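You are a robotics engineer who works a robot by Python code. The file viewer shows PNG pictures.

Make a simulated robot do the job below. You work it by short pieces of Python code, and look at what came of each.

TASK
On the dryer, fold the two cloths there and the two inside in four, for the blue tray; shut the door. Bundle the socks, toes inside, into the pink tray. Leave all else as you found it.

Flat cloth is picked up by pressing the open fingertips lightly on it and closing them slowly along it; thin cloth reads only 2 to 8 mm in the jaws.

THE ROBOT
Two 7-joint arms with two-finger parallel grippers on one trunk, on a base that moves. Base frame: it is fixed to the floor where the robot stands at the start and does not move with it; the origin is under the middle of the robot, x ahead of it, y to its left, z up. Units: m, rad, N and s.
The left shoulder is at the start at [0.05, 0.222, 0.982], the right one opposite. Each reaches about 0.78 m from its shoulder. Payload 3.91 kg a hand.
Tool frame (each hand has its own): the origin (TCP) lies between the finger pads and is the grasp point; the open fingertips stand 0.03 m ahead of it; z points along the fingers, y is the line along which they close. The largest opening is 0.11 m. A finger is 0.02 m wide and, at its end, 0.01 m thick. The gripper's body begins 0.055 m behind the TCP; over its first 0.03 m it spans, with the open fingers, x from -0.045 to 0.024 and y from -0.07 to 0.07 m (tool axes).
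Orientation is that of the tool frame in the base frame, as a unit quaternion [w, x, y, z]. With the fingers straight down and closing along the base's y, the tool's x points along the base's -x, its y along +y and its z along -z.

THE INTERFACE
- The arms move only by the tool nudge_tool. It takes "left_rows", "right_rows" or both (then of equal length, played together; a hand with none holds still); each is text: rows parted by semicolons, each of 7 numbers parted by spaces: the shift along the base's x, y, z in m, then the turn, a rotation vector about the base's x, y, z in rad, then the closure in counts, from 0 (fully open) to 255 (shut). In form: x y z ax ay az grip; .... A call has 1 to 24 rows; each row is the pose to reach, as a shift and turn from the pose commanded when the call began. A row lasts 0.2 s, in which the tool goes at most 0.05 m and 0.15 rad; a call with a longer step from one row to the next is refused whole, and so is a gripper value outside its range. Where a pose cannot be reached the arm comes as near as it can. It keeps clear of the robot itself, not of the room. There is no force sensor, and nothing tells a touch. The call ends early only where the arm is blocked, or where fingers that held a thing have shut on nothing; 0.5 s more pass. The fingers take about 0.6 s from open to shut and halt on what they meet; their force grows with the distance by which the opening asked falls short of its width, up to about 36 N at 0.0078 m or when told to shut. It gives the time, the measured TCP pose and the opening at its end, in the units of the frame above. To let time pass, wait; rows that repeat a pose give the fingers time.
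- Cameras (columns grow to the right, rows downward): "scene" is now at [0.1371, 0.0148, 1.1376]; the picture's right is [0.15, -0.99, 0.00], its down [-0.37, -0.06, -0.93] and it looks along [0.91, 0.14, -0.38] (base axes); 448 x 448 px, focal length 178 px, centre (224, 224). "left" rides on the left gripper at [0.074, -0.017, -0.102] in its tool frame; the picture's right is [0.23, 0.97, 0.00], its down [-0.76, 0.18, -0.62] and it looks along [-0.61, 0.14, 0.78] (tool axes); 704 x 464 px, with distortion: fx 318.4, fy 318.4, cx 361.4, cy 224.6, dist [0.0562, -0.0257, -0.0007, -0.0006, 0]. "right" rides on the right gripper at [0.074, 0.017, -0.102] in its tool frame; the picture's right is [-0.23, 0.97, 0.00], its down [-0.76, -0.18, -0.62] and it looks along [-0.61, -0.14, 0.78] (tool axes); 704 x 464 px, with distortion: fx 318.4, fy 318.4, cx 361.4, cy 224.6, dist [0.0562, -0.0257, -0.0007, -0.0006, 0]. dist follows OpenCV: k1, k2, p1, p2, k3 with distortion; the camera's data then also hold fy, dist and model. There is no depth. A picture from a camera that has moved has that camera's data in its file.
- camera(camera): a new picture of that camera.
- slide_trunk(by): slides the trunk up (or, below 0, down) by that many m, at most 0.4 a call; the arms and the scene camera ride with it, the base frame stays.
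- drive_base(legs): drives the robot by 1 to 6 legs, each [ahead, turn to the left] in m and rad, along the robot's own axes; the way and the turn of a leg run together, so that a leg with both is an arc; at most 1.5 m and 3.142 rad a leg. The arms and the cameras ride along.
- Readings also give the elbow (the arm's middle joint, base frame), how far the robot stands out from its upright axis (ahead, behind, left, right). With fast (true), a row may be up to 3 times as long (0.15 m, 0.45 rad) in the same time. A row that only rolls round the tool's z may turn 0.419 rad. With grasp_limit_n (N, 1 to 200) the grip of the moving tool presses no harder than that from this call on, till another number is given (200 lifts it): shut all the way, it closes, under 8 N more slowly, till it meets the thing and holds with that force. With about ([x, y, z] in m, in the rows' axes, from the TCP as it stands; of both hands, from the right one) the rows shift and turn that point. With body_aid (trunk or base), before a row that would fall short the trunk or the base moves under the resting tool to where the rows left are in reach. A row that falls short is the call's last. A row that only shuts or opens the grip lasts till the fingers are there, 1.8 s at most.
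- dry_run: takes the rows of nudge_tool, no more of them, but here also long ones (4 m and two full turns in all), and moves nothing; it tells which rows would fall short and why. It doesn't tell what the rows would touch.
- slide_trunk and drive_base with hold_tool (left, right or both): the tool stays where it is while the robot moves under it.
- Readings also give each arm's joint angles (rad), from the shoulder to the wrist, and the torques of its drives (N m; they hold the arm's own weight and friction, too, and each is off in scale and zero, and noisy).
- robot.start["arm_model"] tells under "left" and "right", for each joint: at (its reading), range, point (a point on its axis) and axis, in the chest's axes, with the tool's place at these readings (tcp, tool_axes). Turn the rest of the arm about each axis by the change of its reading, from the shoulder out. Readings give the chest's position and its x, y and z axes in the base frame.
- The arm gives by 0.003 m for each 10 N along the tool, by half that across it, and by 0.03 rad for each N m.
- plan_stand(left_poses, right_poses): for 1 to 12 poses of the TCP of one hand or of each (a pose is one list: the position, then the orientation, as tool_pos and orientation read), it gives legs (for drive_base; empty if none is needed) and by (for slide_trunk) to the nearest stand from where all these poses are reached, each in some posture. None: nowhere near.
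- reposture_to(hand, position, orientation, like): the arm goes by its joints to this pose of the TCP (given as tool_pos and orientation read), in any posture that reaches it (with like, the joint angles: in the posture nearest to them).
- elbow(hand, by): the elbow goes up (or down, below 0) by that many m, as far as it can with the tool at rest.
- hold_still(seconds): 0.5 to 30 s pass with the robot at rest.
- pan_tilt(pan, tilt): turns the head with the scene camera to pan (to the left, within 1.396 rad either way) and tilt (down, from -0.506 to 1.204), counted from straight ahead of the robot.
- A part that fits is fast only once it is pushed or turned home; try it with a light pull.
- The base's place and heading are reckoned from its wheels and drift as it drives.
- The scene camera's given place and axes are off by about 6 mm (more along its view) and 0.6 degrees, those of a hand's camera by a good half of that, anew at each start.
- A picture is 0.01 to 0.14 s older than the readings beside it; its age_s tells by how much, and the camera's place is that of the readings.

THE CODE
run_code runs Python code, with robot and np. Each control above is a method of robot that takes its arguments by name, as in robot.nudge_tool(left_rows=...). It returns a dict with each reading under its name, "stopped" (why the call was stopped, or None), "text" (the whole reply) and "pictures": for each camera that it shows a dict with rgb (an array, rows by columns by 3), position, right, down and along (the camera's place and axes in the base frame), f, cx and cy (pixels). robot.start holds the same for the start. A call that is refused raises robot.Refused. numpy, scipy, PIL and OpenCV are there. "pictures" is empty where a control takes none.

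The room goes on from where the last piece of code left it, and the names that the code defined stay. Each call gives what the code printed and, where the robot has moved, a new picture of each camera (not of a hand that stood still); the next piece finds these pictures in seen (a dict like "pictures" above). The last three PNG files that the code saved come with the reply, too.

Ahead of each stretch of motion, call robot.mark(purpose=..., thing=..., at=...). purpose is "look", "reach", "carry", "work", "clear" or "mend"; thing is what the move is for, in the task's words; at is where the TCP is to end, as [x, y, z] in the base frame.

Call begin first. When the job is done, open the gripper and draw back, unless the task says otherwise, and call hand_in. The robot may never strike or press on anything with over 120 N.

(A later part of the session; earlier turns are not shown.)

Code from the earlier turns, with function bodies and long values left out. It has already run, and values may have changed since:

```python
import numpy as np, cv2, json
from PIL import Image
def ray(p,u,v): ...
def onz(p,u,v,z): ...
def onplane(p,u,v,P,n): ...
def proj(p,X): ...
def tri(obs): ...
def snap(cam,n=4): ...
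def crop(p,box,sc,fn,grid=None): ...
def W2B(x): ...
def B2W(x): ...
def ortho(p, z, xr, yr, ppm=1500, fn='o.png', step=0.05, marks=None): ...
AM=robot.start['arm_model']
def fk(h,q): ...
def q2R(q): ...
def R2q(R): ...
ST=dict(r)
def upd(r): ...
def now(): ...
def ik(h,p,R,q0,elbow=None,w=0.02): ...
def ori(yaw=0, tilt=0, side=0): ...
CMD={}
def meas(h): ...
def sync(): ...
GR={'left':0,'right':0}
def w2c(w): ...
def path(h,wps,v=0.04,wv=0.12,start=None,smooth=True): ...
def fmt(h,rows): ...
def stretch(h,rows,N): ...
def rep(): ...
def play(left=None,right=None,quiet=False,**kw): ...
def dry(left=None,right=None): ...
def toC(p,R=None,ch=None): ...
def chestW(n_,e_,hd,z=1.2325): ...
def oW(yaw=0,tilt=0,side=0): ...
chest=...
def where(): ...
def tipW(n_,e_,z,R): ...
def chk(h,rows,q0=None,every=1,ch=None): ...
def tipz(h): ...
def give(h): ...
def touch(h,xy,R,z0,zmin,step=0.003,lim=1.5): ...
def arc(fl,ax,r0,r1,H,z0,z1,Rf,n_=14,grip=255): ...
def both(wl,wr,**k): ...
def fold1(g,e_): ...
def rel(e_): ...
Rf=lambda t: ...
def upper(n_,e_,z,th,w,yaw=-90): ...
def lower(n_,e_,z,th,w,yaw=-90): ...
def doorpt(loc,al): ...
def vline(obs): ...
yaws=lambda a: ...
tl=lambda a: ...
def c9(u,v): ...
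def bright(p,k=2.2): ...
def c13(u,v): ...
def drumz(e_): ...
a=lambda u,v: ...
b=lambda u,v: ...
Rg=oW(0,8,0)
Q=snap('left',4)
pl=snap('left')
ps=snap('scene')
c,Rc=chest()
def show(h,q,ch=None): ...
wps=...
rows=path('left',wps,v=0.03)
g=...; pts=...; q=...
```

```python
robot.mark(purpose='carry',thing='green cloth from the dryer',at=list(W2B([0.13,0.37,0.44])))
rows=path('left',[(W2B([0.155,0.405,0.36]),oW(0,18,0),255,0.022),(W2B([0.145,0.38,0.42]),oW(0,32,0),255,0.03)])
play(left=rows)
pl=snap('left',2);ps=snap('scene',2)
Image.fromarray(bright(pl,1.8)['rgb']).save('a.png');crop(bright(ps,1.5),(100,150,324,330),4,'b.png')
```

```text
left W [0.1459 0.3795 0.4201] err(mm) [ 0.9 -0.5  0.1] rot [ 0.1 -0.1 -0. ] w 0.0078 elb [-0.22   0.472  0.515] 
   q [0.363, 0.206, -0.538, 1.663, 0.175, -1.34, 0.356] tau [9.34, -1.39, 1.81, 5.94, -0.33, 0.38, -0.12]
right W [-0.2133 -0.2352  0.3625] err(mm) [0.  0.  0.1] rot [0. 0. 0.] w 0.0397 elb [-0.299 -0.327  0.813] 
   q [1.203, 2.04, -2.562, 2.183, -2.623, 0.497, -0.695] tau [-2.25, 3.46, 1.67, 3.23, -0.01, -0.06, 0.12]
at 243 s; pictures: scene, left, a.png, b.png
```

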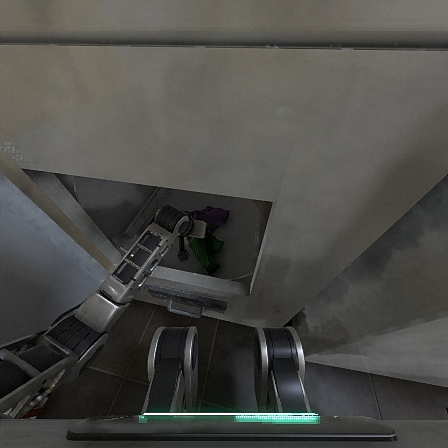

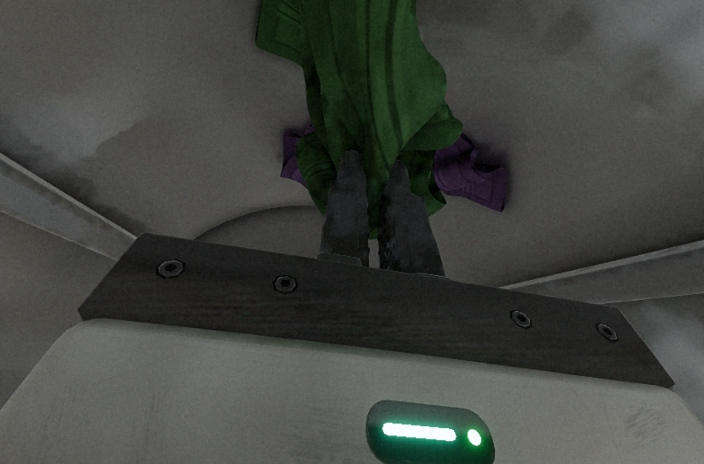

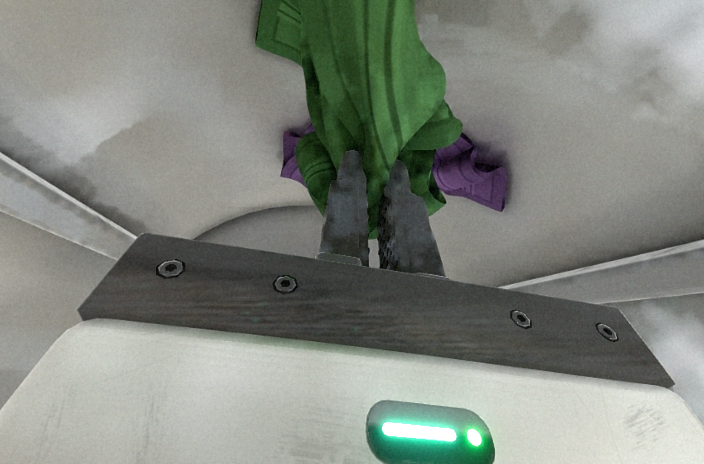

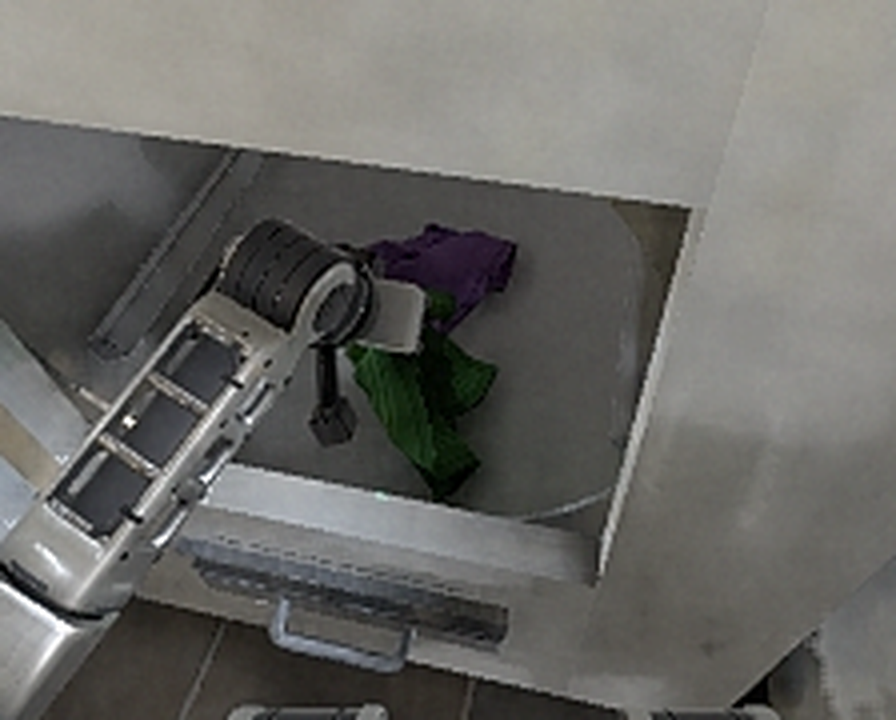

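```python
rows=path('left',[(W2B([0.14,0.365,0.50]),oW(0,52,0),255,0.035),(W2B([0.135,0.36,0.57]),oW(0,72,0),255,0.035)])
q=np.array(ST['left_joint angles'])
for i,(P,R,g) in enumerate(rows):
    q,ep,er,pts=ik('left',*toC(P,R,(c,Rc)),q,w=0.01)
    print(i,B2W(P).round(3),q.round(2),'%.4f'%ep,show('left',q))
r=dry(rows,None)
```

```text
0 [0.143 0.375 0.447] [ 0.32  0.22 -0.54  1.78  0.12 -1.3   0.39] 0.0000 [array([-0.233,  0.475,  0.511]), array([0.025, 0.375, 0.595])]
1 [0.142 0.37  0.473] [ 0.28  0.24 -0.54  1.88  0.06 -1.26  0.41] 0.0000 [array([-0.243,  0.476,  0.508]), array([0.007, 0.37 , 0.607])]
2 [0.14  0.365 0.5  ] [ 0.25  0.24 -0.54  1.96 -0.01 -1.2   0.44] 0.0000 [array([-0.252,  0.476,  0.506]), array([-0.01 ,  0.365,  0.617])]
3 [0.138 0.363 0.523] [ 0.22  0.25 -0.54  2.02 -0.07 -1.13  0.46] 0.0000 [array([-0.262,  0.477,  0.504]), array([-0.024,  0.363,  0.622])]
4 [0.137 0.362 0.547] [ 0.19  0.25 -0.54  2.07 -0.15 -1.05  0.48] 0.0000 [array([-0.27 ,  0.476,  0.501]), array([-0.036,  0.362,  0.626])]
5 [0.135 0.36  0.57 ] [ 0.16  0.25 -0.53  2.11 -0.22 -0.96  0.51] 0.0000 [array([-0.278,  0.473,  0.499]), array([-0.046,  0.36 ,  0.628])]
every row is in reach
at 243 s; pictures: scene
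```

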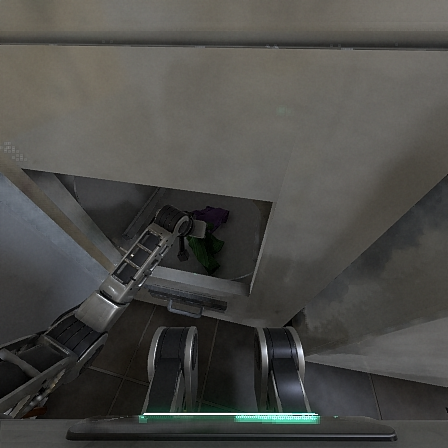

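```python
robot.mark(purpose='carry',thing='green cloth from the dryer',at=list(W2B([0.135,0.36,0.57])))
play(left=rows)
pl=snap('left',2);ps=snap('scene',2)
Image.fromarray(bright(pl,1.8)['rgb']).save('a.png');crop(bright(ps,1.5),(100,150,324,330),4,'b.png')
print(ST['robot stands out'] if 'robot stands out' in ST else list(ST.keys()))
```

```text
left W [0.1355 0.36   0.5698] err(mm) [ 0.5  0.  -0.2] rot [-0.1  0.1 -0.2] w 0.0078 elb [-0.267  0.504  0.51 ] 
   q [0.232, 0.349, -0.623, 2.112, -0.23, -0.99, 0.649] tau [8.36, -1.3, 2.29, 5.49, -0.7, 0.66, -0.06]
right W [-0.2132 -0.2352  0.3623] err(mm) [ 0.1 -0.  -0.1] rot [0. 0. 0.] w 0.0397 elb [-0.299 -0.327  0.813] 
   q [1.197, 2.042, -2.557, 2.187, -2.621, 0.499, -0.696] tau [-2.64, 4.35, 1.81, 3.49, 0.07, -0.07, 0.08]
['stopped', 'text', 'clock', 'left_tool_pos', 'left_orientation', 'left_width', 'left_joint angles', 'left_joint torques', 'left_elbow', 'right_tool_pos', 'right_orientation', 'right_width', 'right_joint angles', 'right_joint torques', 'right_elbow', 'trunk travel left (down, up)', 'robot x, y, heading', 'stands out', 'chest position', 'chest axes', 'head pan, tilt', 'pictures', "left joints allow a turn about the tool's z of", "right joints allow a turn about the tool's z of", 'stopped in leg 2', 'stopped in leg 1', 'left hand out of reach, approached as far as the arm can', 'stopped in row 4 (left hand)']
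at 245 s; pictures: scene, left, a.png, b.png
```

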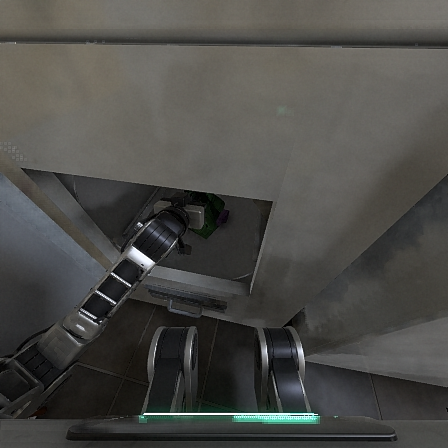

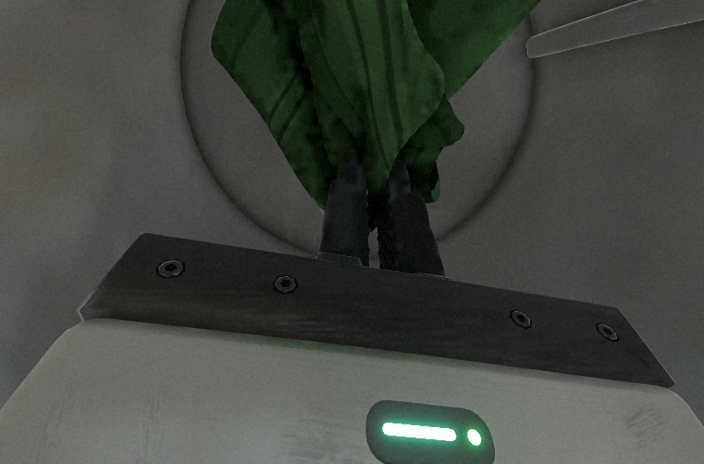

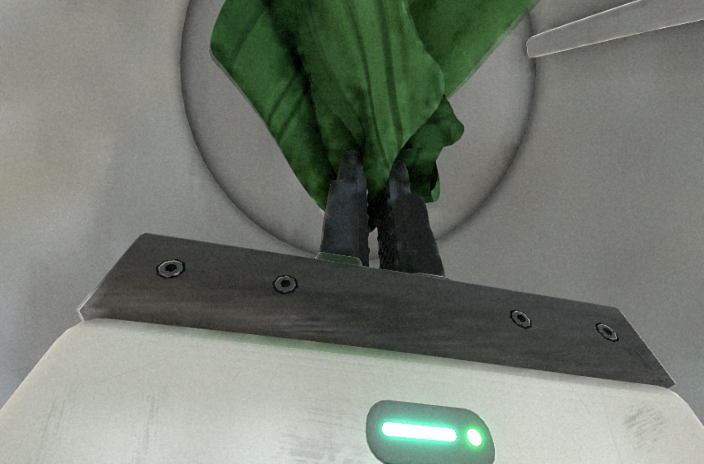

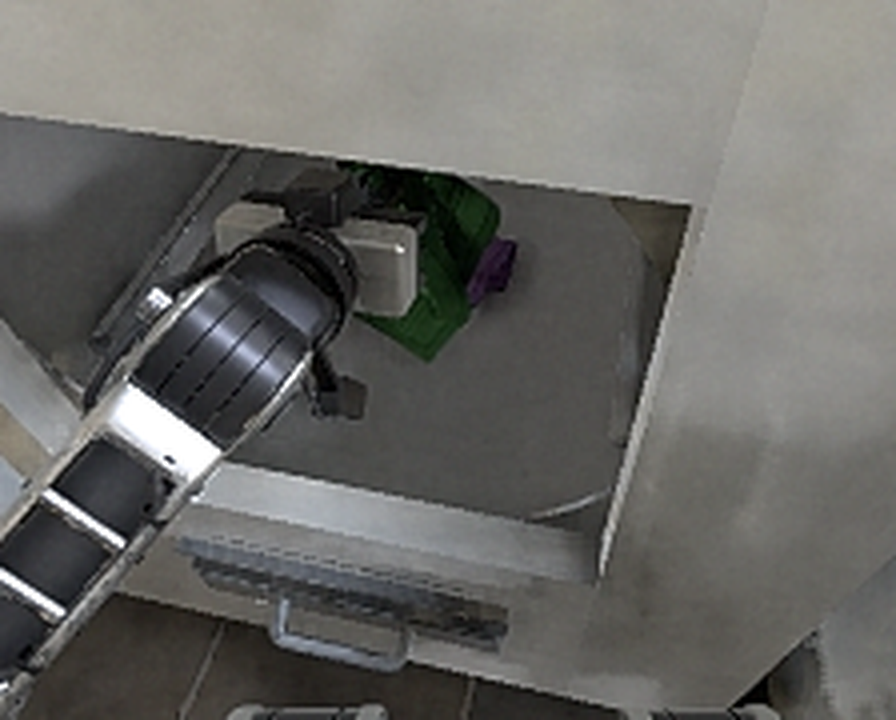

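```python
robot.mark(purpose='carry',thing='green cloth out of the dryer',at=list(W2B([-0.16,0.30,0.57])))
r=upd(robot.drive_base(legs=[[-0.30,0]]));print(r['stopped']);sync();rep();where()
pl=snap('left',2);ps=snap('scene',3)
Image.fromarray(bright(pl,1.5)['rgb']).save('a.png');crop(bright(ps,1.3),(60,80,380,400),3,'b.png')
```

```text
None
left W [-0.1693  0.2973  0.5698] err(mm) [0. 0. 0.] rot [0. 0. 0.] w 0.0078 elb [-0.567  0.451  0.516] 
   q [0.265, 0.389, -0.665, 2.112, -0.236, -1.002, 0.709] tau [8.69, -0.07, 2.68, 5.04, -0.62, 0.59, -0.03]
right W [-0.5156 -0.2993  0.3624] err(mm) [0. 0. 0.] rot [0. 0. 0.] w 0.0397 elb [-0.601 -0.391  0.813] 
   q [1.197, 2.044, -2.555, 2.187, -2.621, 0.497, -0.696] tau [-2.6, 3.26, 1.73, 3.11, 0.06, 0.01, 0.13]
base [-0.6303  0.1092  0.    ] 12.10551902986152 chest z 0.7826
at 249 s; pictures: scene, right, left, a.png, b.png
```

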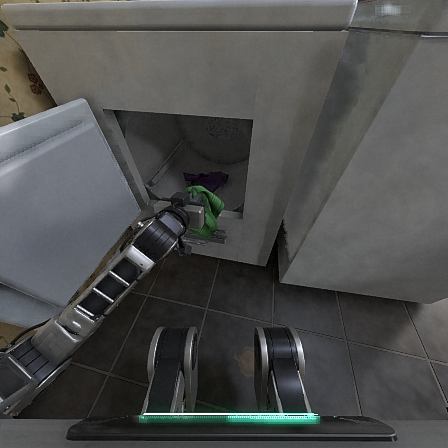

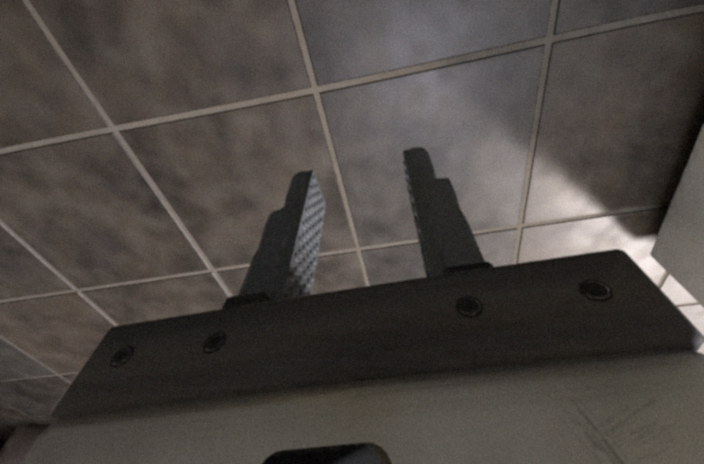

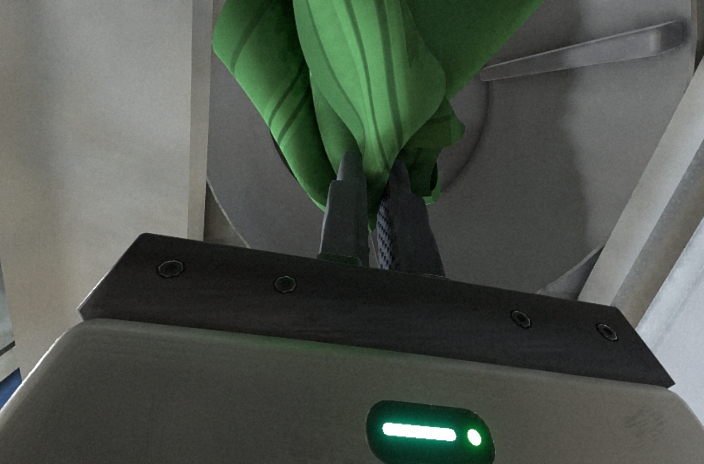

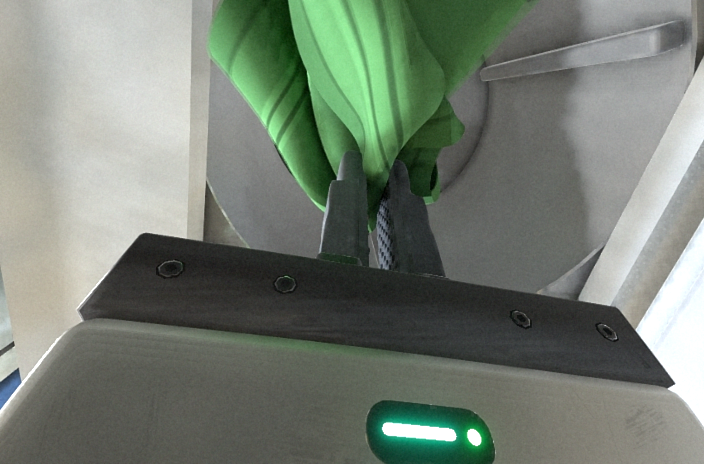

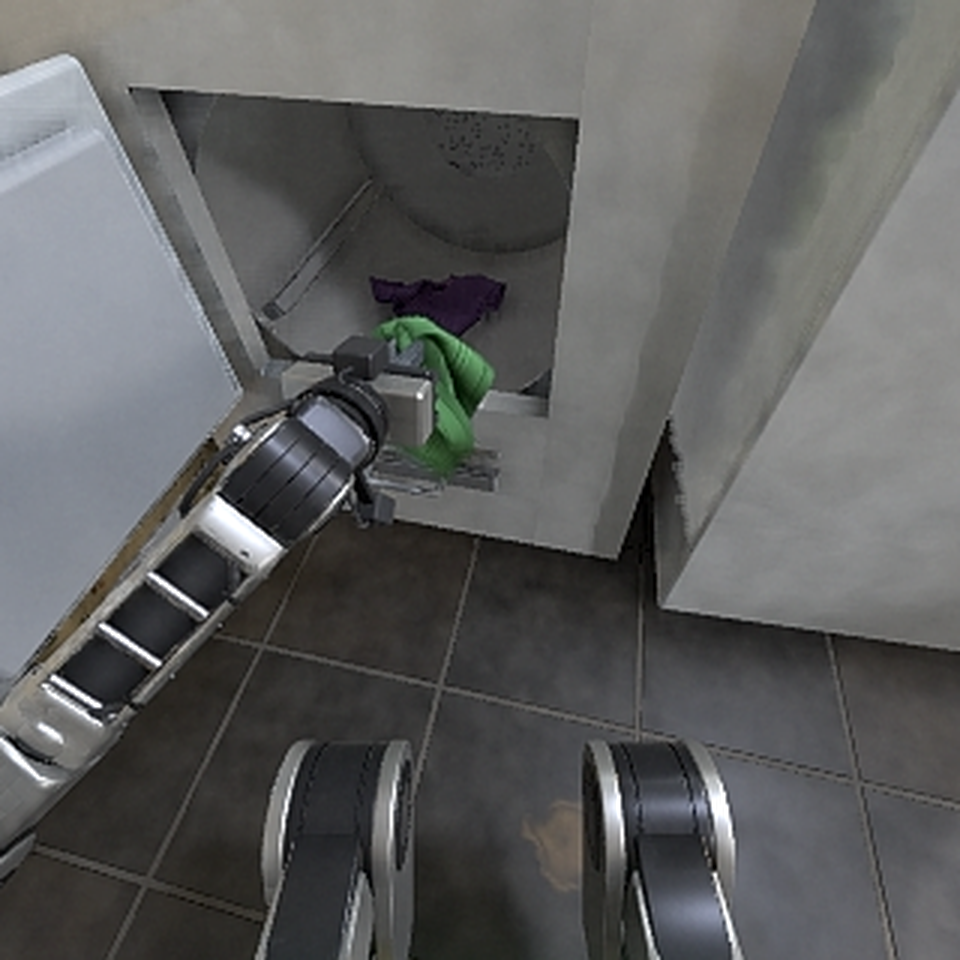

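```python
robot.mark(purpose='carry',thing='green cloth to the dryer top',at=list(W2B([-0.17,0.30,1.02])))
r=upd(robot.slide_trunk(by=0.4));print(r['stopped'])
r=upd(robot.slide_trunk(by=0.05));print(r['stopped']);sync();rep();where()
pl=snap('left',2);ps=snap('scene',3)
crop(ps,(0,0,448,448),2.2,'b.png')
```

```text
None
None
left W [-0.1695  0.297   1.0191] err(mm) [0. 0. 0.] rot [0. 0. 0.] w 0.0078 elb [-0.568  0.45   0.966] 
   q [0.265, 0.387, -0.665, 2.108, -0.236, -1.0, 0.709] tau [8.46, -0.91, 2.95, 5.63, -0.66, 0.53, -0.18]
right W [-0.5164 -0.2989  0.812 ] err(mm) [0. 0. 0.] rot [0. 0. 0.] w 0.0397 elb [-0.601 -0.391  1.262] 
   q [1.201, 2.042, -2.56, 2.187, -2.623, 0.499, -0.695] tau [-2.55, 4.11, 1.84, 3.42, 0.06, -0.02, 0.08]
base [-0.6356  0.1052  0.    ] 12.220110588887685 chest z 1.2326
at 257 s; pictures: scene, right, left, b.png
```

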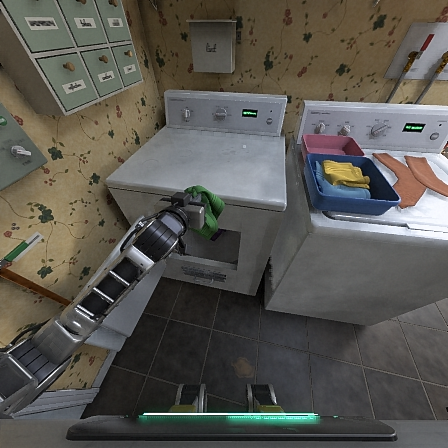

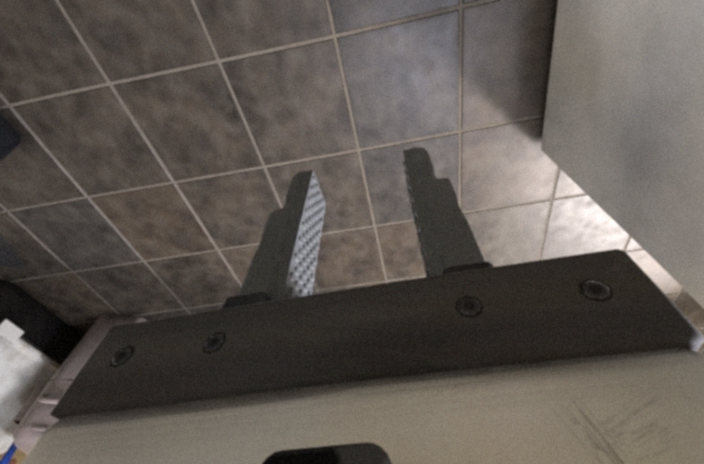

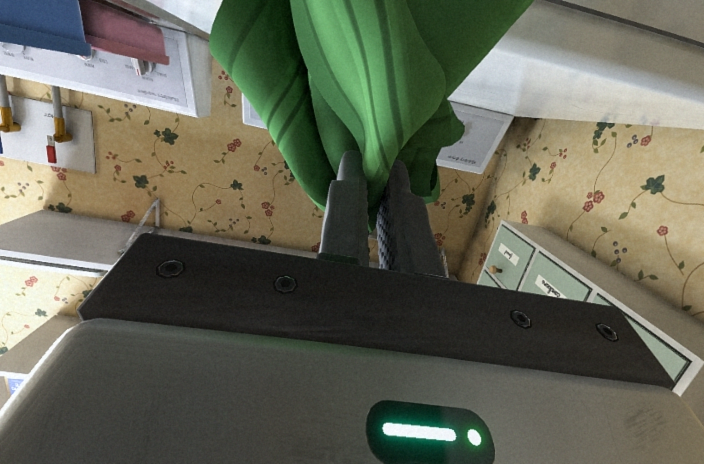

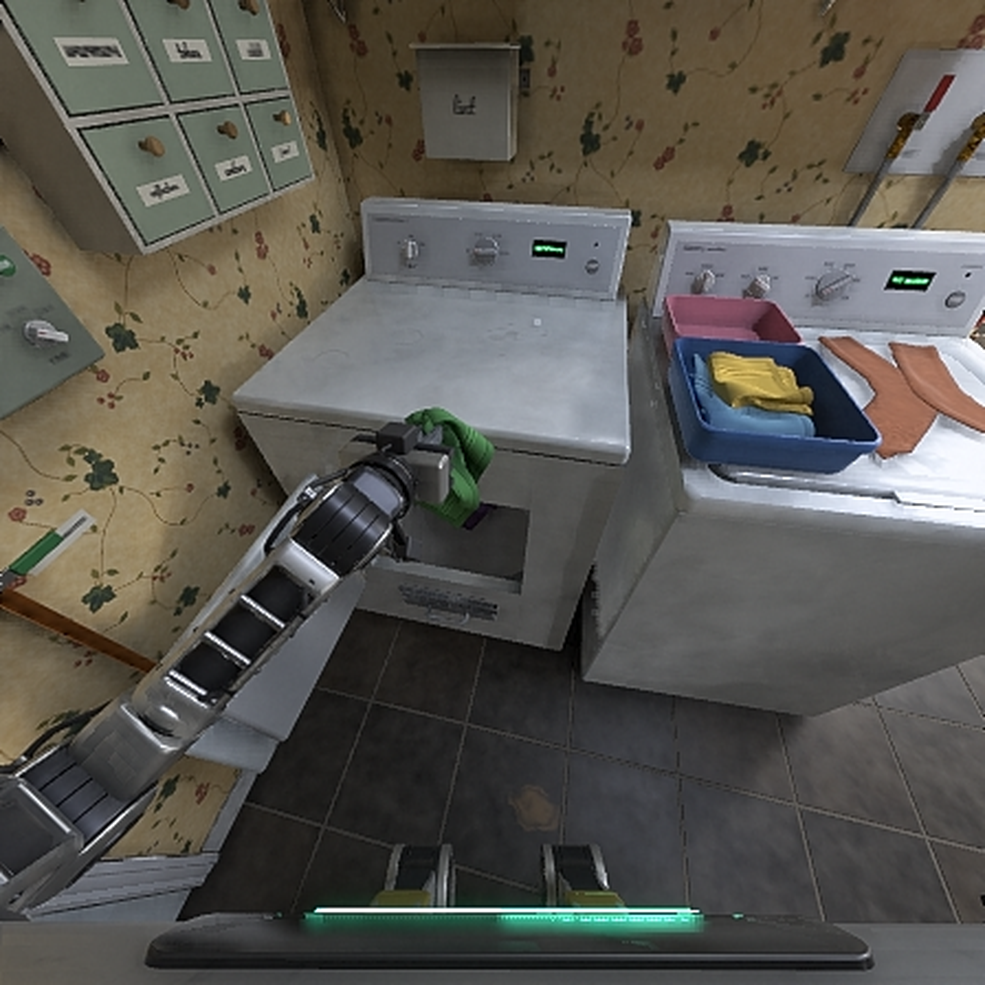

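```python
c,Rc=chest()
fw=Rc[:,0]*0.29
def shiftch(d): 
    c,Rc=chest();return (c+Rc[:,0]*d,Rc)
ch2=shiftch(0.29)
print(AM['right']['range'])
qm=np.array(ST['left_joint angles'])
for q0 in ([0.5,0.8,-0.8,1.8,-0.3,-1.0,0.0],[0.5,0.8,-0.8,1.8,-0.3,-1.0,-1.5],[0.5,0.8,-0.8,1.8,-0.3,-1.0,1.5],ST['right_joint angles']):
    for P,R in [(W2B([0.0,0.15,0.96]),oW(-90,0,3)),(W2B([0.05,0.10,1.10]),oW(-90,0,0))]:
        q,ep,er,pts=ik('right',*toC(P,R,ch2),np.array(q0,float),w=0.01)
        print(q.round(2),'%.4f %.3f'%(ep,er),B2W(ch2[0]+ch2[1]@pts[3]).round(2))
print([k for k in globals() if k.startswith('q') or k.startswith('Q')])
```

```text
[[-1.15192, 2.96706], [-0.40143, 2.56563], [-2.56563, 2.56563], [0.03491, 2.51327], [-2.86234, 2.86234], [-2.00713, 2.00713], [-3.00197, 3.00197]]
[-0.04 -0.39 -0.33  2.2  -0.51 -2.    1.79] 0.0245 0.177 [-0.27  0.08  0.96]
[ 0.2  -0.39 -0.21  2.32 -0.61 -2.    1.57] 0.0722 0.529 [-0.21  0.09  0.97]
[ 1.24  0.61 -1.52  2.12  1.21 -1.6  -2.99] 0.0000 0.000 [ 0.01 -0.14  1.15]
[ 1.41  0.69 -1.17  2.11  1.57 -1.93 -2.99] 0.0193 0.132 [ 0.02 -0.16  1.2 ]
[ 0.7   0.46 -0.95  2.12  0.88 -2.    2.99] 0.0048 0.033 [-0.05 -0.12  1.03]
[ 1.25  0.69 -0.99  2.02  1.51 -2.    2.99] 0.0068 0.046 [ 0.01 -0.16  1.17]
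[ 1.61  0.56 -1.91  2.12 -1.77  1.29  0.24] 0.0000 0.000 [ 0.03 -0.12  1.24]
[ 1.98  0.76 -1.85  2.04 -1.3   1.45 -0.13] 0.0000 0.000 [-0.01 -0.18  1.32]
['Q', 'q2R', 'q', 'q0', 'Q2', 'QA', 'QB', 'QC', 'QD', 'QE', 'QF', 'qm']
at 257 s; pictures: none, as the robot has not moved
```

```python
d_=Rc[:,0]*0.29
wl=[(W2B([0.08,0.36,1.20])-d_,oW(-35,68,0),255)]
wr=[(W2B([-0.43,-0.27,0.90]),oW(-90,-10,0),162),(W2B([-0.31,-0.14,1.02]),oW(-90,-35,0),100),(W2B([0.05,0.08,1.10])-d_,oW(-90,-60,0),60)]
L,Rr=both(wl,wr,v=0.045)
chk('left',L,every=2);chk('right',Rr,every=2);r=dry(L,Rr)
```

```text
0 [-0.175  0.297  1.049] [ 0.34  0.47 -0.65  2.19 -0.03 -1.03  0.64] err 0.0000 0.000 elb [-0.56  0.48  0.98]
2 [-0.186  0.298  1.11 ] [ 0.52  0.63 -0.6   2.28  0.41 -1.06  0.51] err 0.0000 0.000 elb [-0.53  0.52  1.03]
4 [-0.198  0.298  1.17 ] [ 0.71  0.72 -0.52  2.27  0.87 -1.08  0.34] err 0.0000 0.000 elb [-0.51  0.55  1.07]
5 [-0.203  0.298  1.2  ] [ 0.8   0.74 -0.48  2.23  1.08 -1.12  0.24] err 0.0000 0.000 elb [-0.5   0.56  1.09]
0 [-0.488 -0.289  0.841] [ 1.04  2.05 -2.3   2.25 -2.34  0.5  -0.86] err 0.0000 0.000 elb [-0.59 -0.39  1.28]
2 [-0.43 -0.27  0.9 ] [ 0.99  2.13 -1.93  2.32 -1.76  0.67 -1.22] err 0.0000 0.000 elb [-0.6  -0.38  1.3 ]
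4 [-0.382 -0.218  0.948] [ 1.09  2.09 -1.74  2.35 -1.44  0.84 -1.28] err 0.0000 0.000 elb [-0.6  -0.39  1.29]
6 [-0.334 -0.166  0.996] [ 1.2   1.96 -1.6   2.33 -1.2   0.96 -1.22] err 0.0000 0.000 elb [-0.57 -0.4   1.27]
8 [-0.295 -0.108  1.036] [ 1.28  1.8  -1.52  2.28 -1.04  0.95 -1.13] err 0.0000 0.000 elb [-0.52 -0.4   1.25]
10 [-0.264 -0.045  1.068] [ 1.32  1.61 -1.49  2.24 -0.93  0.85 -1.06] err 0.0000 0.000 elb [-0.47 -0.39  1.23]
12 [-0.233  0.018  1.1  ] [ 1.33  1.41 -1.45  2.16 -0.83  0.72 -1.02] err 0.0000 0.000 elb [-0.41 -0.37  1.22]
every row is in reach
at 257 s; pictures: scene
```

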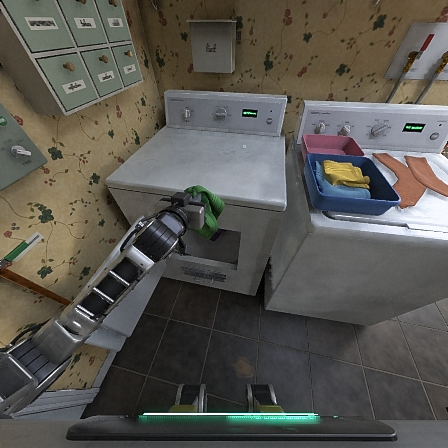

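```python
wl=[(W2B([0.08,0.33,1.19])-d_,oW(-18,72,0),255)]
wr=[(W2B([-0.43,-0.27,0.90]),oW(-90,-10,0),162),(W2B([-0.31,-0.16,1.02]),oW(-90,-35,0),100),(W2B([0.07,0.05,1.10])-d_,oW(-90,-62,0),60)]
L,Rr=both(wl,wr,v=0.045)
robot.mark(purpose='carry',thing='green cloth to the dryer top',at=list(wl[-1][0]))
play(L,Rr)
pr=snap('right',2);ps=snap('scene',3)
crop(ps,(130,70,330,270),4.5,'b.png')
```

```text
left W [-0.204   0.2688  1.1907] err(mm) [-0.6  0.3  0.7] rot [-0.  -0.2 -0. ] w 0.0076 elb [-0.475  0.49   1.035] 
   q [0.691, 0.45, -0.538, 2.37, 0.454, -1.377, 0.499] tau [9.19, 0.58, 3.61, 2.32, -0.56, 0.92, -0.18]
right W [-0.2127 -0.0115  1.1008] err(mm) [0.7 0.  0.8] rot [-0.1 -0.2  0.4] w 0.0837 elb [-0.422 -0.376  1.215] 
   q [1.152, 1.44, -1.276, 2.049, -0.702, 0.822, -1.203] tau [4.32, 3.96, 4.92, 1.78, 0.51, -0.49, 0.08]
at 261 s; pictures: scene, right, left, b.png
```

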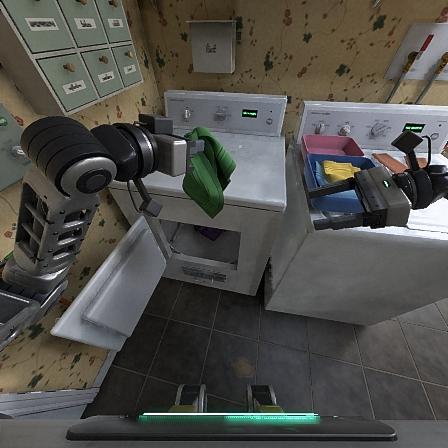

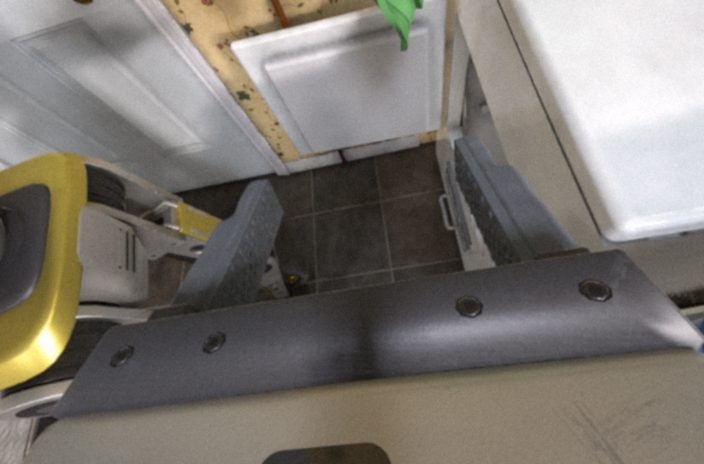

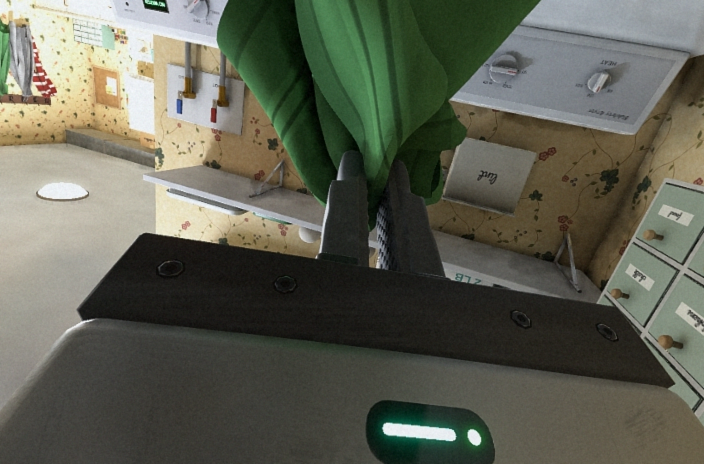

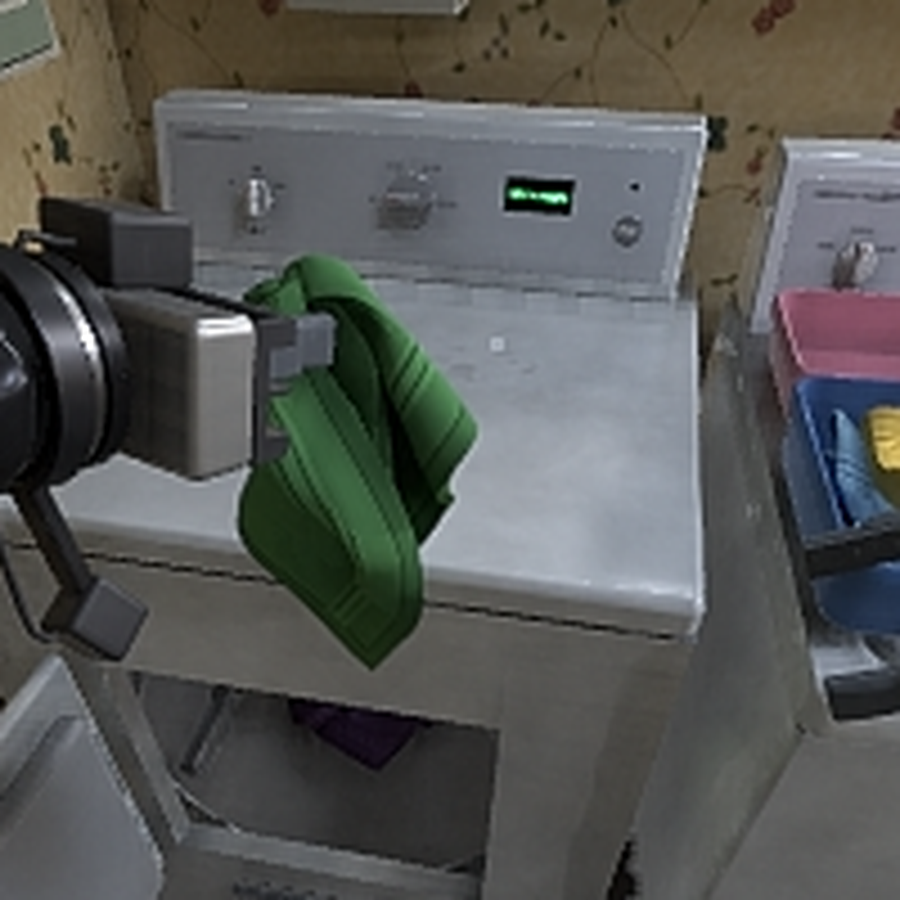

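```python
crop(pr,(340,0,460,80),8,'a.png')
for uv in [(403,50),(394,27),(410,25)]:
    print(uv,tri([(ps,130+375/4.5,70+668/4.5),(pr,*uv)]),tri([(ps,130+452/4.5,70+500/4.5),(pr,*uv)]),tri([(ps,130+425/4.5,70+545/4.5),(pr,*uv)]))
```

```text
(403, 50) (array([ 0.9028, -0.0948,  0.9614]), [0.001443164287477925, 0.0014431642874779599]) (array([ 0.8712, -0.151 ,  1.0567]), [0.03544899824048946, 0.03544899824048925]) (array([ 0.8827, -0.1352,  1.0308]), [0.02751933750311682, 0.027519337503116813])
(394, 27) (array([ 0.8928, -0.0895,  0.9835]), [0.00855777042337427, 0.008557770423374626]) (array([ 0.8679, -0.1444,  1.0669]), [0.029054711643472658, 0.02905471164347258]) (array([ 0.8779, -0.1287,  1.0437]), [0.020717384812279693, 0.020717384812279815])
(410, 25) (array([ 0.9071, -0.0939,  0.9735]), [0.012681250963041502, 0.012681250963041348]) (array([ 0.8793, -0.1488,  1.0603]), [0.027034640492739466, 0.027034640492739317]) (array([ 0.8905, -0.1331,  1.036 ]), [0.018223531539428527, 0.018223531539428524])
at 261 s; pictures: a.png
```

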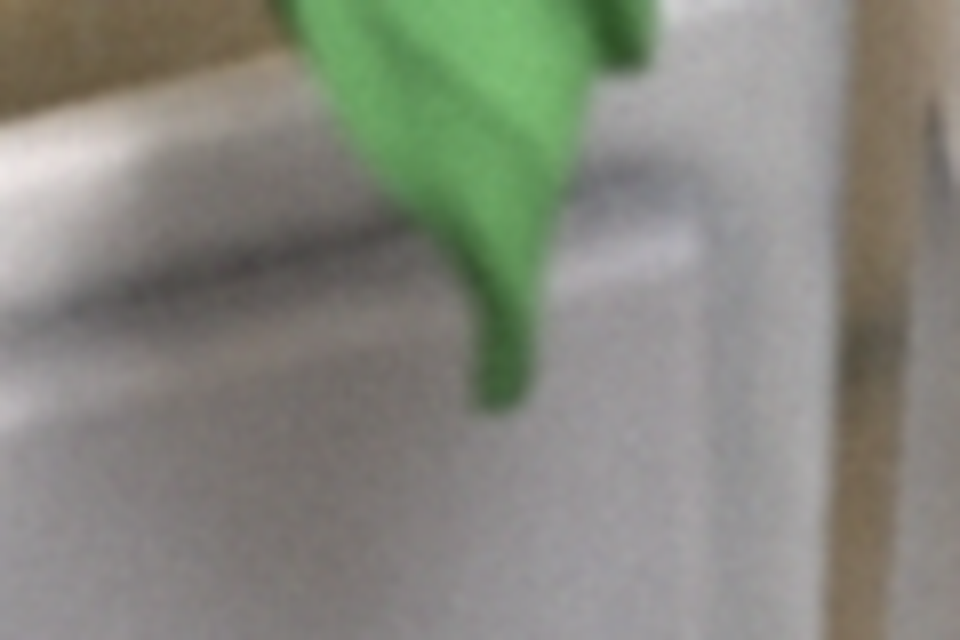

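```python
A=B2W(tri([(ps,130+375/4.5,70+668/4.5),(pr,403,50)])[0]);print(A)
Ra=oW(-90,-98,0)
wr=[(W2B([A[0]-0.01,0.07,1.02]),oW(-90,-82,0),60),(W2B([A[0],A[1]-0.10,A[2]+0.012]),Ra,70)]
Rr=path('right',wr,v=0.04);chk('right',Rr+path('right',[(W2B([A[0],A[1]-0.02,A[2]+0.022]),Ra,70)],start=Rr[-1]),every=2);r=dry(None,Rr)
if 'every row' in r['text']:
    robot.mark(purpose='reach',thing='lowest corner of the green cloth',at=list(W2B([A[0],A[1]-0.02,A[2]+0.022])))
    play(right=Rr)
    pr2=snap('right',2);ps=snap('scene',3)
    crop(ps,(150,100,350,300),4.5,'b.png')
```

```text
[-0.1694  0.2394  0.9614]
0 [-0.202  0.016  1.073] [ 1.03  1.34 -1.28  1.98 -0.59  0.71 -1.39] err 0.0000 0.000 elb [-0.4  -0.36  1.19]
2 [-0.179  0.07   1.02 ] [ 0.76  1.06 -1.17  1.75 -0.36  0.68 -1.78] err 0.0000 0.000 elb [-0.37 -0.32  1.12]
4 [-0.173  0.116  0.989] [ 0.62  0.82 -1.07  1.55 -0.26  0.76 -2.  ] err 0.0000 0.000 elb [-0.36 -0.27  1.06]
6 [-0.169  0.166  0.977] [ 0.61  0.63 -1.06  1.41 -0.24  0.78 -2.08] err 0.0000 0.000 elb [-0.36 -0.23  1.03]
8 [-0.169  0.219  0.983] [ 0.66  0.5  -1.09  1.36 -0.27  0.7  -2.07] err 0.0000 0.000 elb [-0.34 -0.19  1.03]
every row is in reach
left W [-0.2037  0.2688  1.1903] err(mm) [-0.3  0.4  0.3] rot [-0.  -0.2 -0. ] w 0.0076 elb [-0.475  0.49   1.034] 
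   q [0.693, 0.45, -0.538, 2.37, 0.456, -1.379, 0.501] tau [9.09, 0.6, 3.73, 2.29, -0.58, 0.83, -0.16]
right W [-0.1682  0.1385  0.9741] err(mm) [ 1.2 -0.9  0.7] rot [-0.1 -0.  -0.1] w 0.0807 elb [-0.358 -0.246  1.044] 
   q [0.618, 0.703, -1.094, 1.422, -0.157, 0.826, -2.135] tau [7.14, 3.54, 4.32, 5.1, 0.46, 0.59, 0.16]
at 263 s; pictures: scene, right, b.png
```

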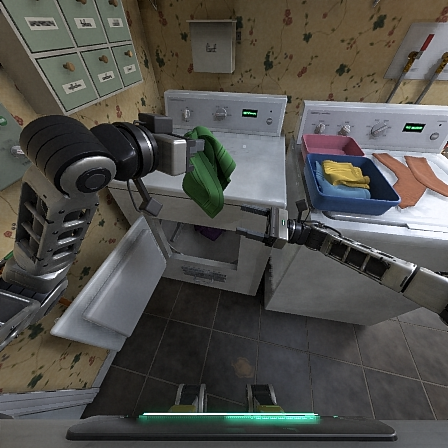

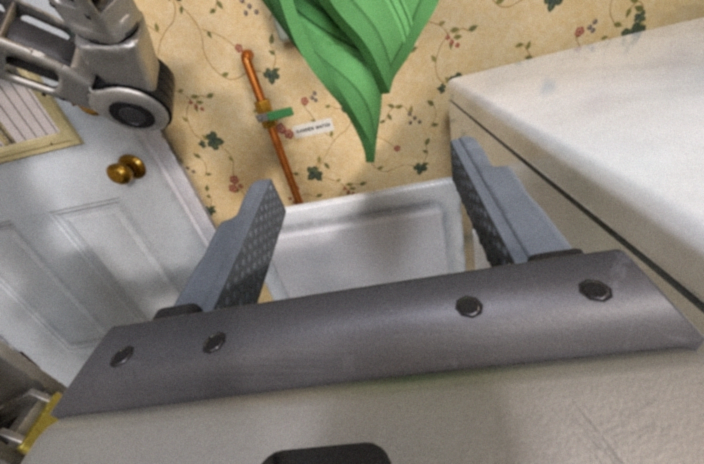

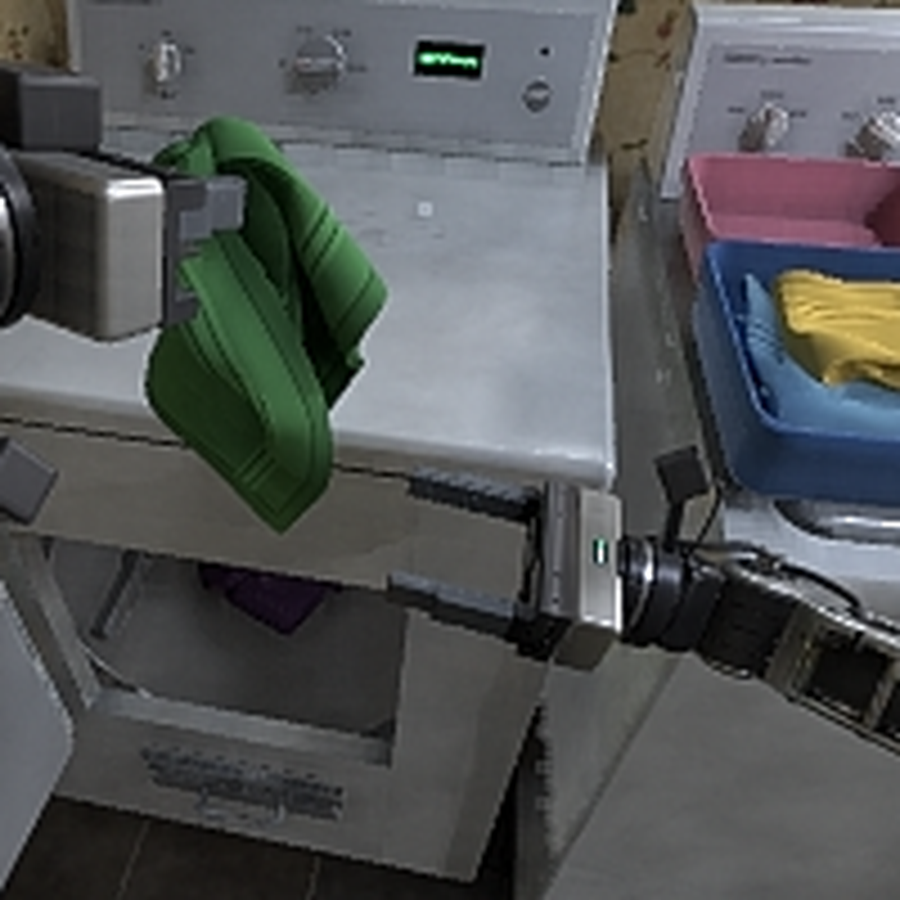

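```python
X,e_=tri([(ps,150+281/4.5,100+533/4.5),(pr,403,50),(pr2,370.5,162)]);A=B2W(X);print(A,e_)
X,e_=tri([(ps,150+281/4.5,100+533/4.5),(pr2,370.5,162)]);print(B2W(X),e_)
X,e_=tri([(pr,418,9),(pr2,385,93)]);print(B2W(X),e_,proj(ps,X))
X,e_=tri([(ps,150+363/4.5,100+365/4.5),(pr2,385,93)]);print(B2W(X),e_)
crop(pr2,(250,0,470,180),4.5,'a.png')
```

```text
[-0.1687  0.2425  0.9586] [0.0011905263520230922, 0.001429975350166612, 0.0003759471675568324]
[-0.1689  0.242   0.9581] [0.00047004361240391405, 0.0004700436124041918]
[-0.1507  0.242   1.0001] [0.00025320005222311654, 0.00025320005222309713] [[213.3282 203.7507]]
[-0.133   0.196   1.0335] [0.03145529636670215, 0.03145529636670231]
at 263 s; pictures: a.png
```

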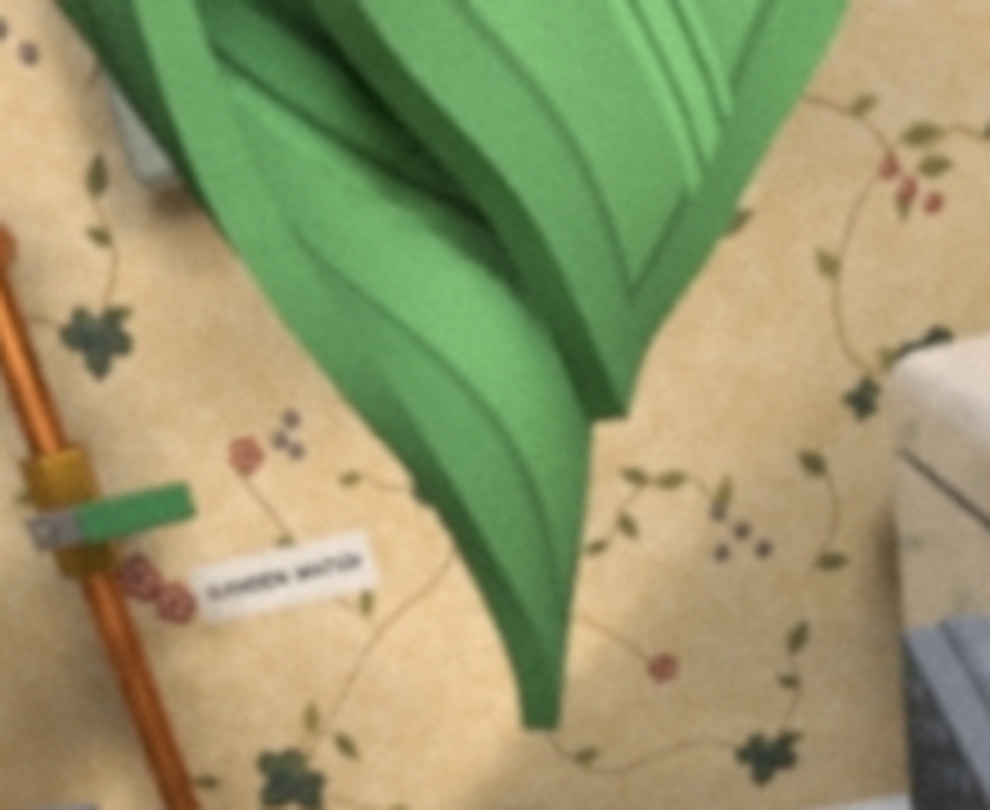

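```python
G=W2B([-0.172,0.231,0.976])
Rr=path('right',[(G,Ra,110,0.03),(G,Ra,255,0.03,5),(G,Ra,255)])
play(right=Rr)
pr2=snap('right',2);ps=snap('scene',3)
crop(ps,(150,100,350,300),4.5,'b.png')
```

```text
left W [-0.2037  0.2688  1.1904] err(mm) [-0.3  0.4  0.4] rot [-0.  -0.2 -0. ] w 0.0076 elb [-0.475  0.49   1.034] 
   q [0.693, 0.45, -0.538, 2.37, 0.456, -1.379, 0.501] tau [10.37, 0.15, 3.4, 2.19, -0.49, 0.85, -0.14]
right W [-0.1707  0.2303  0.9765] err(mm) [ 1.3 -0.7  0.5] rot [-0.  -0.2 -0.1] w 0.003 elb [-0.339 -0.18   1.025] 
   q [0.679, 0.471, -1.129, 1.328, -0.227, 0.693, -2.115] tau [7.7, 0.62, 4.13, 6.1, 0.44, 0.49, 0.13]
at 266 s; pictures: scene, right, b.png
```

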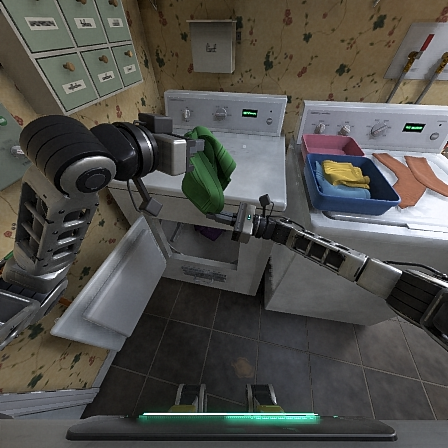

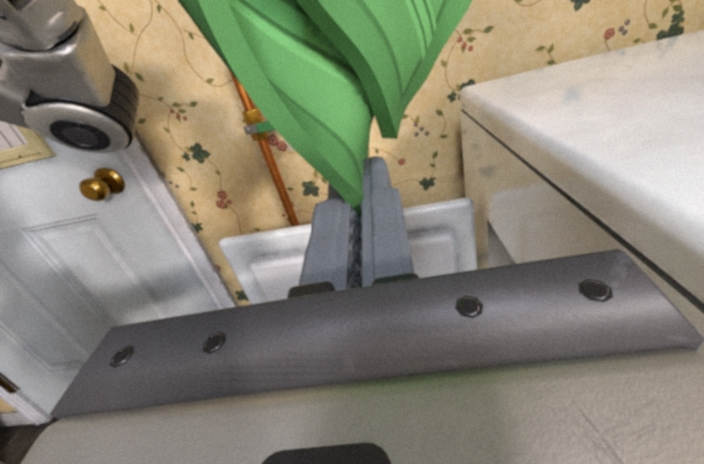

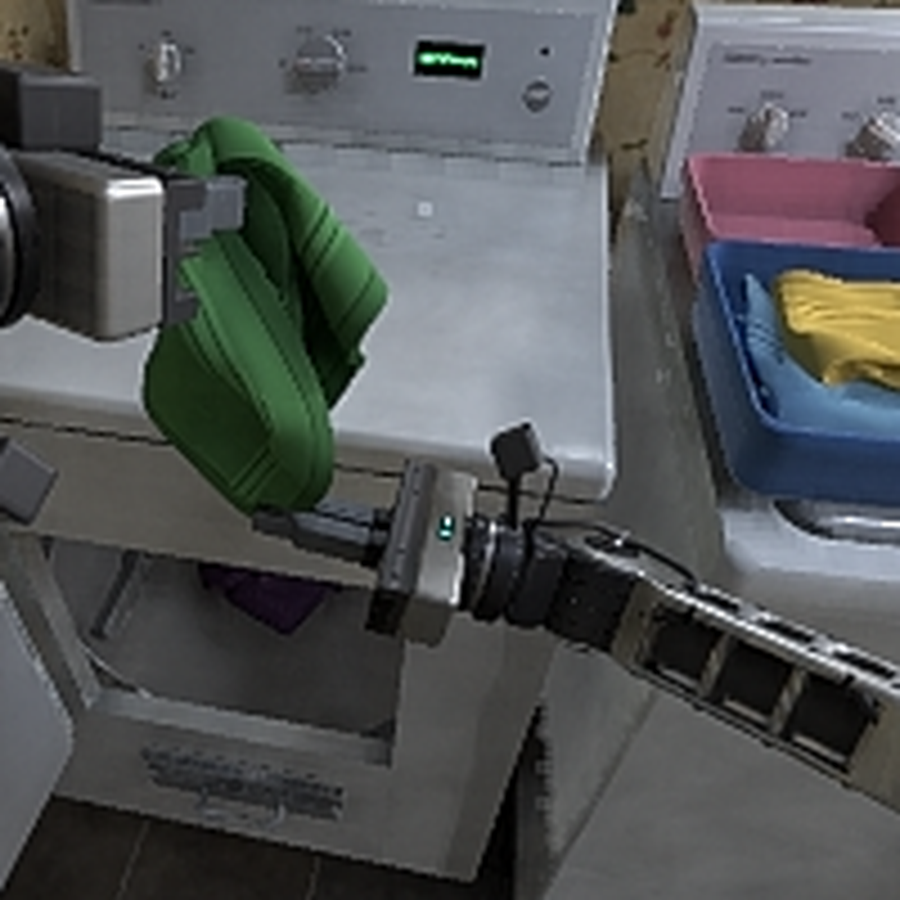

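```python
Pl0,Rl0=CMD['left'];Pr0,_=CMD['right']
Lt0=B2W(Pl0+0.02*Rl0[:,2]);Rt0=B2W(Pr0+0.012*Ra[:,2]);v0=Rt0-Lt0;print(Lt0,Rt0,np.linalg.norm(v0))
a0=np.arctan2(-v0[1],-v0[2]);r0=np.hypot(v0[1],v0[2])
Lt1=np.array([Lt0[0],0.35,1.11]);wl=[];wr=[]
N=15
for i in range(1,N+1):
    t=i/N;s=t*t*(3-2*t)*0.4+t*0.6
    Lt=Lt0+(Lt1-Lt0)*s;a=a0+(np.radians(108)-a0)*s
    Rt=Lt+np.array([v0[0],-r0*np.sin(a),-r0*np.cos(a)]);R=oW(-90,-98+93*s,0)
    wl.append((W2B(Lt)-0.02*Rl0[:,2],Rl0,255));wr.append((W2B(Rt)-0.012*R[:,2],R,255))
chk('left',wl,every=5);chk('right',wr,every=3);r=dry(wl,wr)
print(max(np.linalg.norm(wr[i+1][0]-wr[i][0]) for i in range(N-1)))
if 'every row' in r['text']:
    robot.mark(purpose='work',thing='green cloth: open it out by its corners',at=list(wr[-1][0]))
    play(wl,wr)
    pr2=snap('right',2);ps=snap('scene',3)
    crop(ps,(130,70,330,270),4.5,'b.png')
```

```text
[-0.1853  0.2626  1.1838] [-0.172   0.2429  0.9777] 0.2075457496707961
0 [-0.203  0.272  1.187] [ 0.68  0.46 -0.53  2.37  0.46 -1.36  0.5 ] err 0.0000 0.000 elb [-0.48  0.49  1.03]
5 [-0.203  0.302  1.162] [ 0.55  0.57 -0.46  2.37  0.51 -1.22  0.44] err 0.0000 0.000 elb [-0.52  0.51  1.03]
10 [-0.203  0.336  1.133] [ 0.41  0.68 -0.37  2.33  0.58 -1.04  0.38] err 0.0000 0.000 elb [-0.56  0.53  1.02]
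14 [-0.203  0.356  1.116] [ 0.33  0.74 -0.33  2.3   0.63 -0.94  0.33] err 0.0000 0.000 elb [-0.59  0.54  1.03]
0 [-0.172  0.218  0.976] [ 0.71  0.54 -1.18  1.4  -0.25  0.63 -2.05] err 0.0000 0.000 elb [-0.33 -0.2   1.04]
3 [-0.172  0.17   0.989] [ 1.02  0.79 -1.49  1.65 -0.39  0.44 -1.71] err 0.0000 0.000 elb [-0.31 -0.25  1.12]
6 [-0.172  0.128  1.031] [ 1.71  0.86 -2.06  1.85 -0.66  0.4  -1.12] err 0.0000 0.000 elb [-0.29 -0.27  1.25]
9 [-0.172  0.115  1.095] [ 2.2   0.65 -2.33  1.85 -0.76  0.65 -0.69] err 0.0000 0.000 elb [-0.3  -0.22  1.37]
12 [-0.172  0.133  1.157] [ 2.36  0.38 -2.3   1.66 -0.69  1.02 -0.55] err 0.0000 0.000 elb [-0.31 -0.15  1.42]
14 [-0.172  0.152  1.186] [ 2.39  0.21 -2.28  1.48 -0.65  1.22 -0.53] err 0.0000 0.000 elb [-0.32 -0.1   1.44]
every row is in reach
0.022503772544590378
left W [-0.2038  0.3553  1.1171] err(mm) [-0.4 -0.5  0.9] rot [-0.2 -0.1 -0.1] w 0.0078 elb [-0.586  0.545  1.028] 
   q [0.333, 0.744, -0.328, 2.304, 0.632, -0.935, 0.332] tau [6.72, 4.56, 4.47, 2.73, -0.62, 0.41, -0.29]
right W [-0.1712  0.1518  1.1862] err(mm) [ 0.8 -0.1  0.2] rot [ 0.3  0.  -0. ] w 0.003 elb [-0.307 -0.116  1.42 ] 
   q [2.309, 0.269, -2.162, 1.478, -0.773, 1.288, -0.457] tau [8.96, 1.68, 3.58, -5.59, -0.23, 0.2, 0.18]
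at 270 s; pictures: scene, right, left, b.png
```

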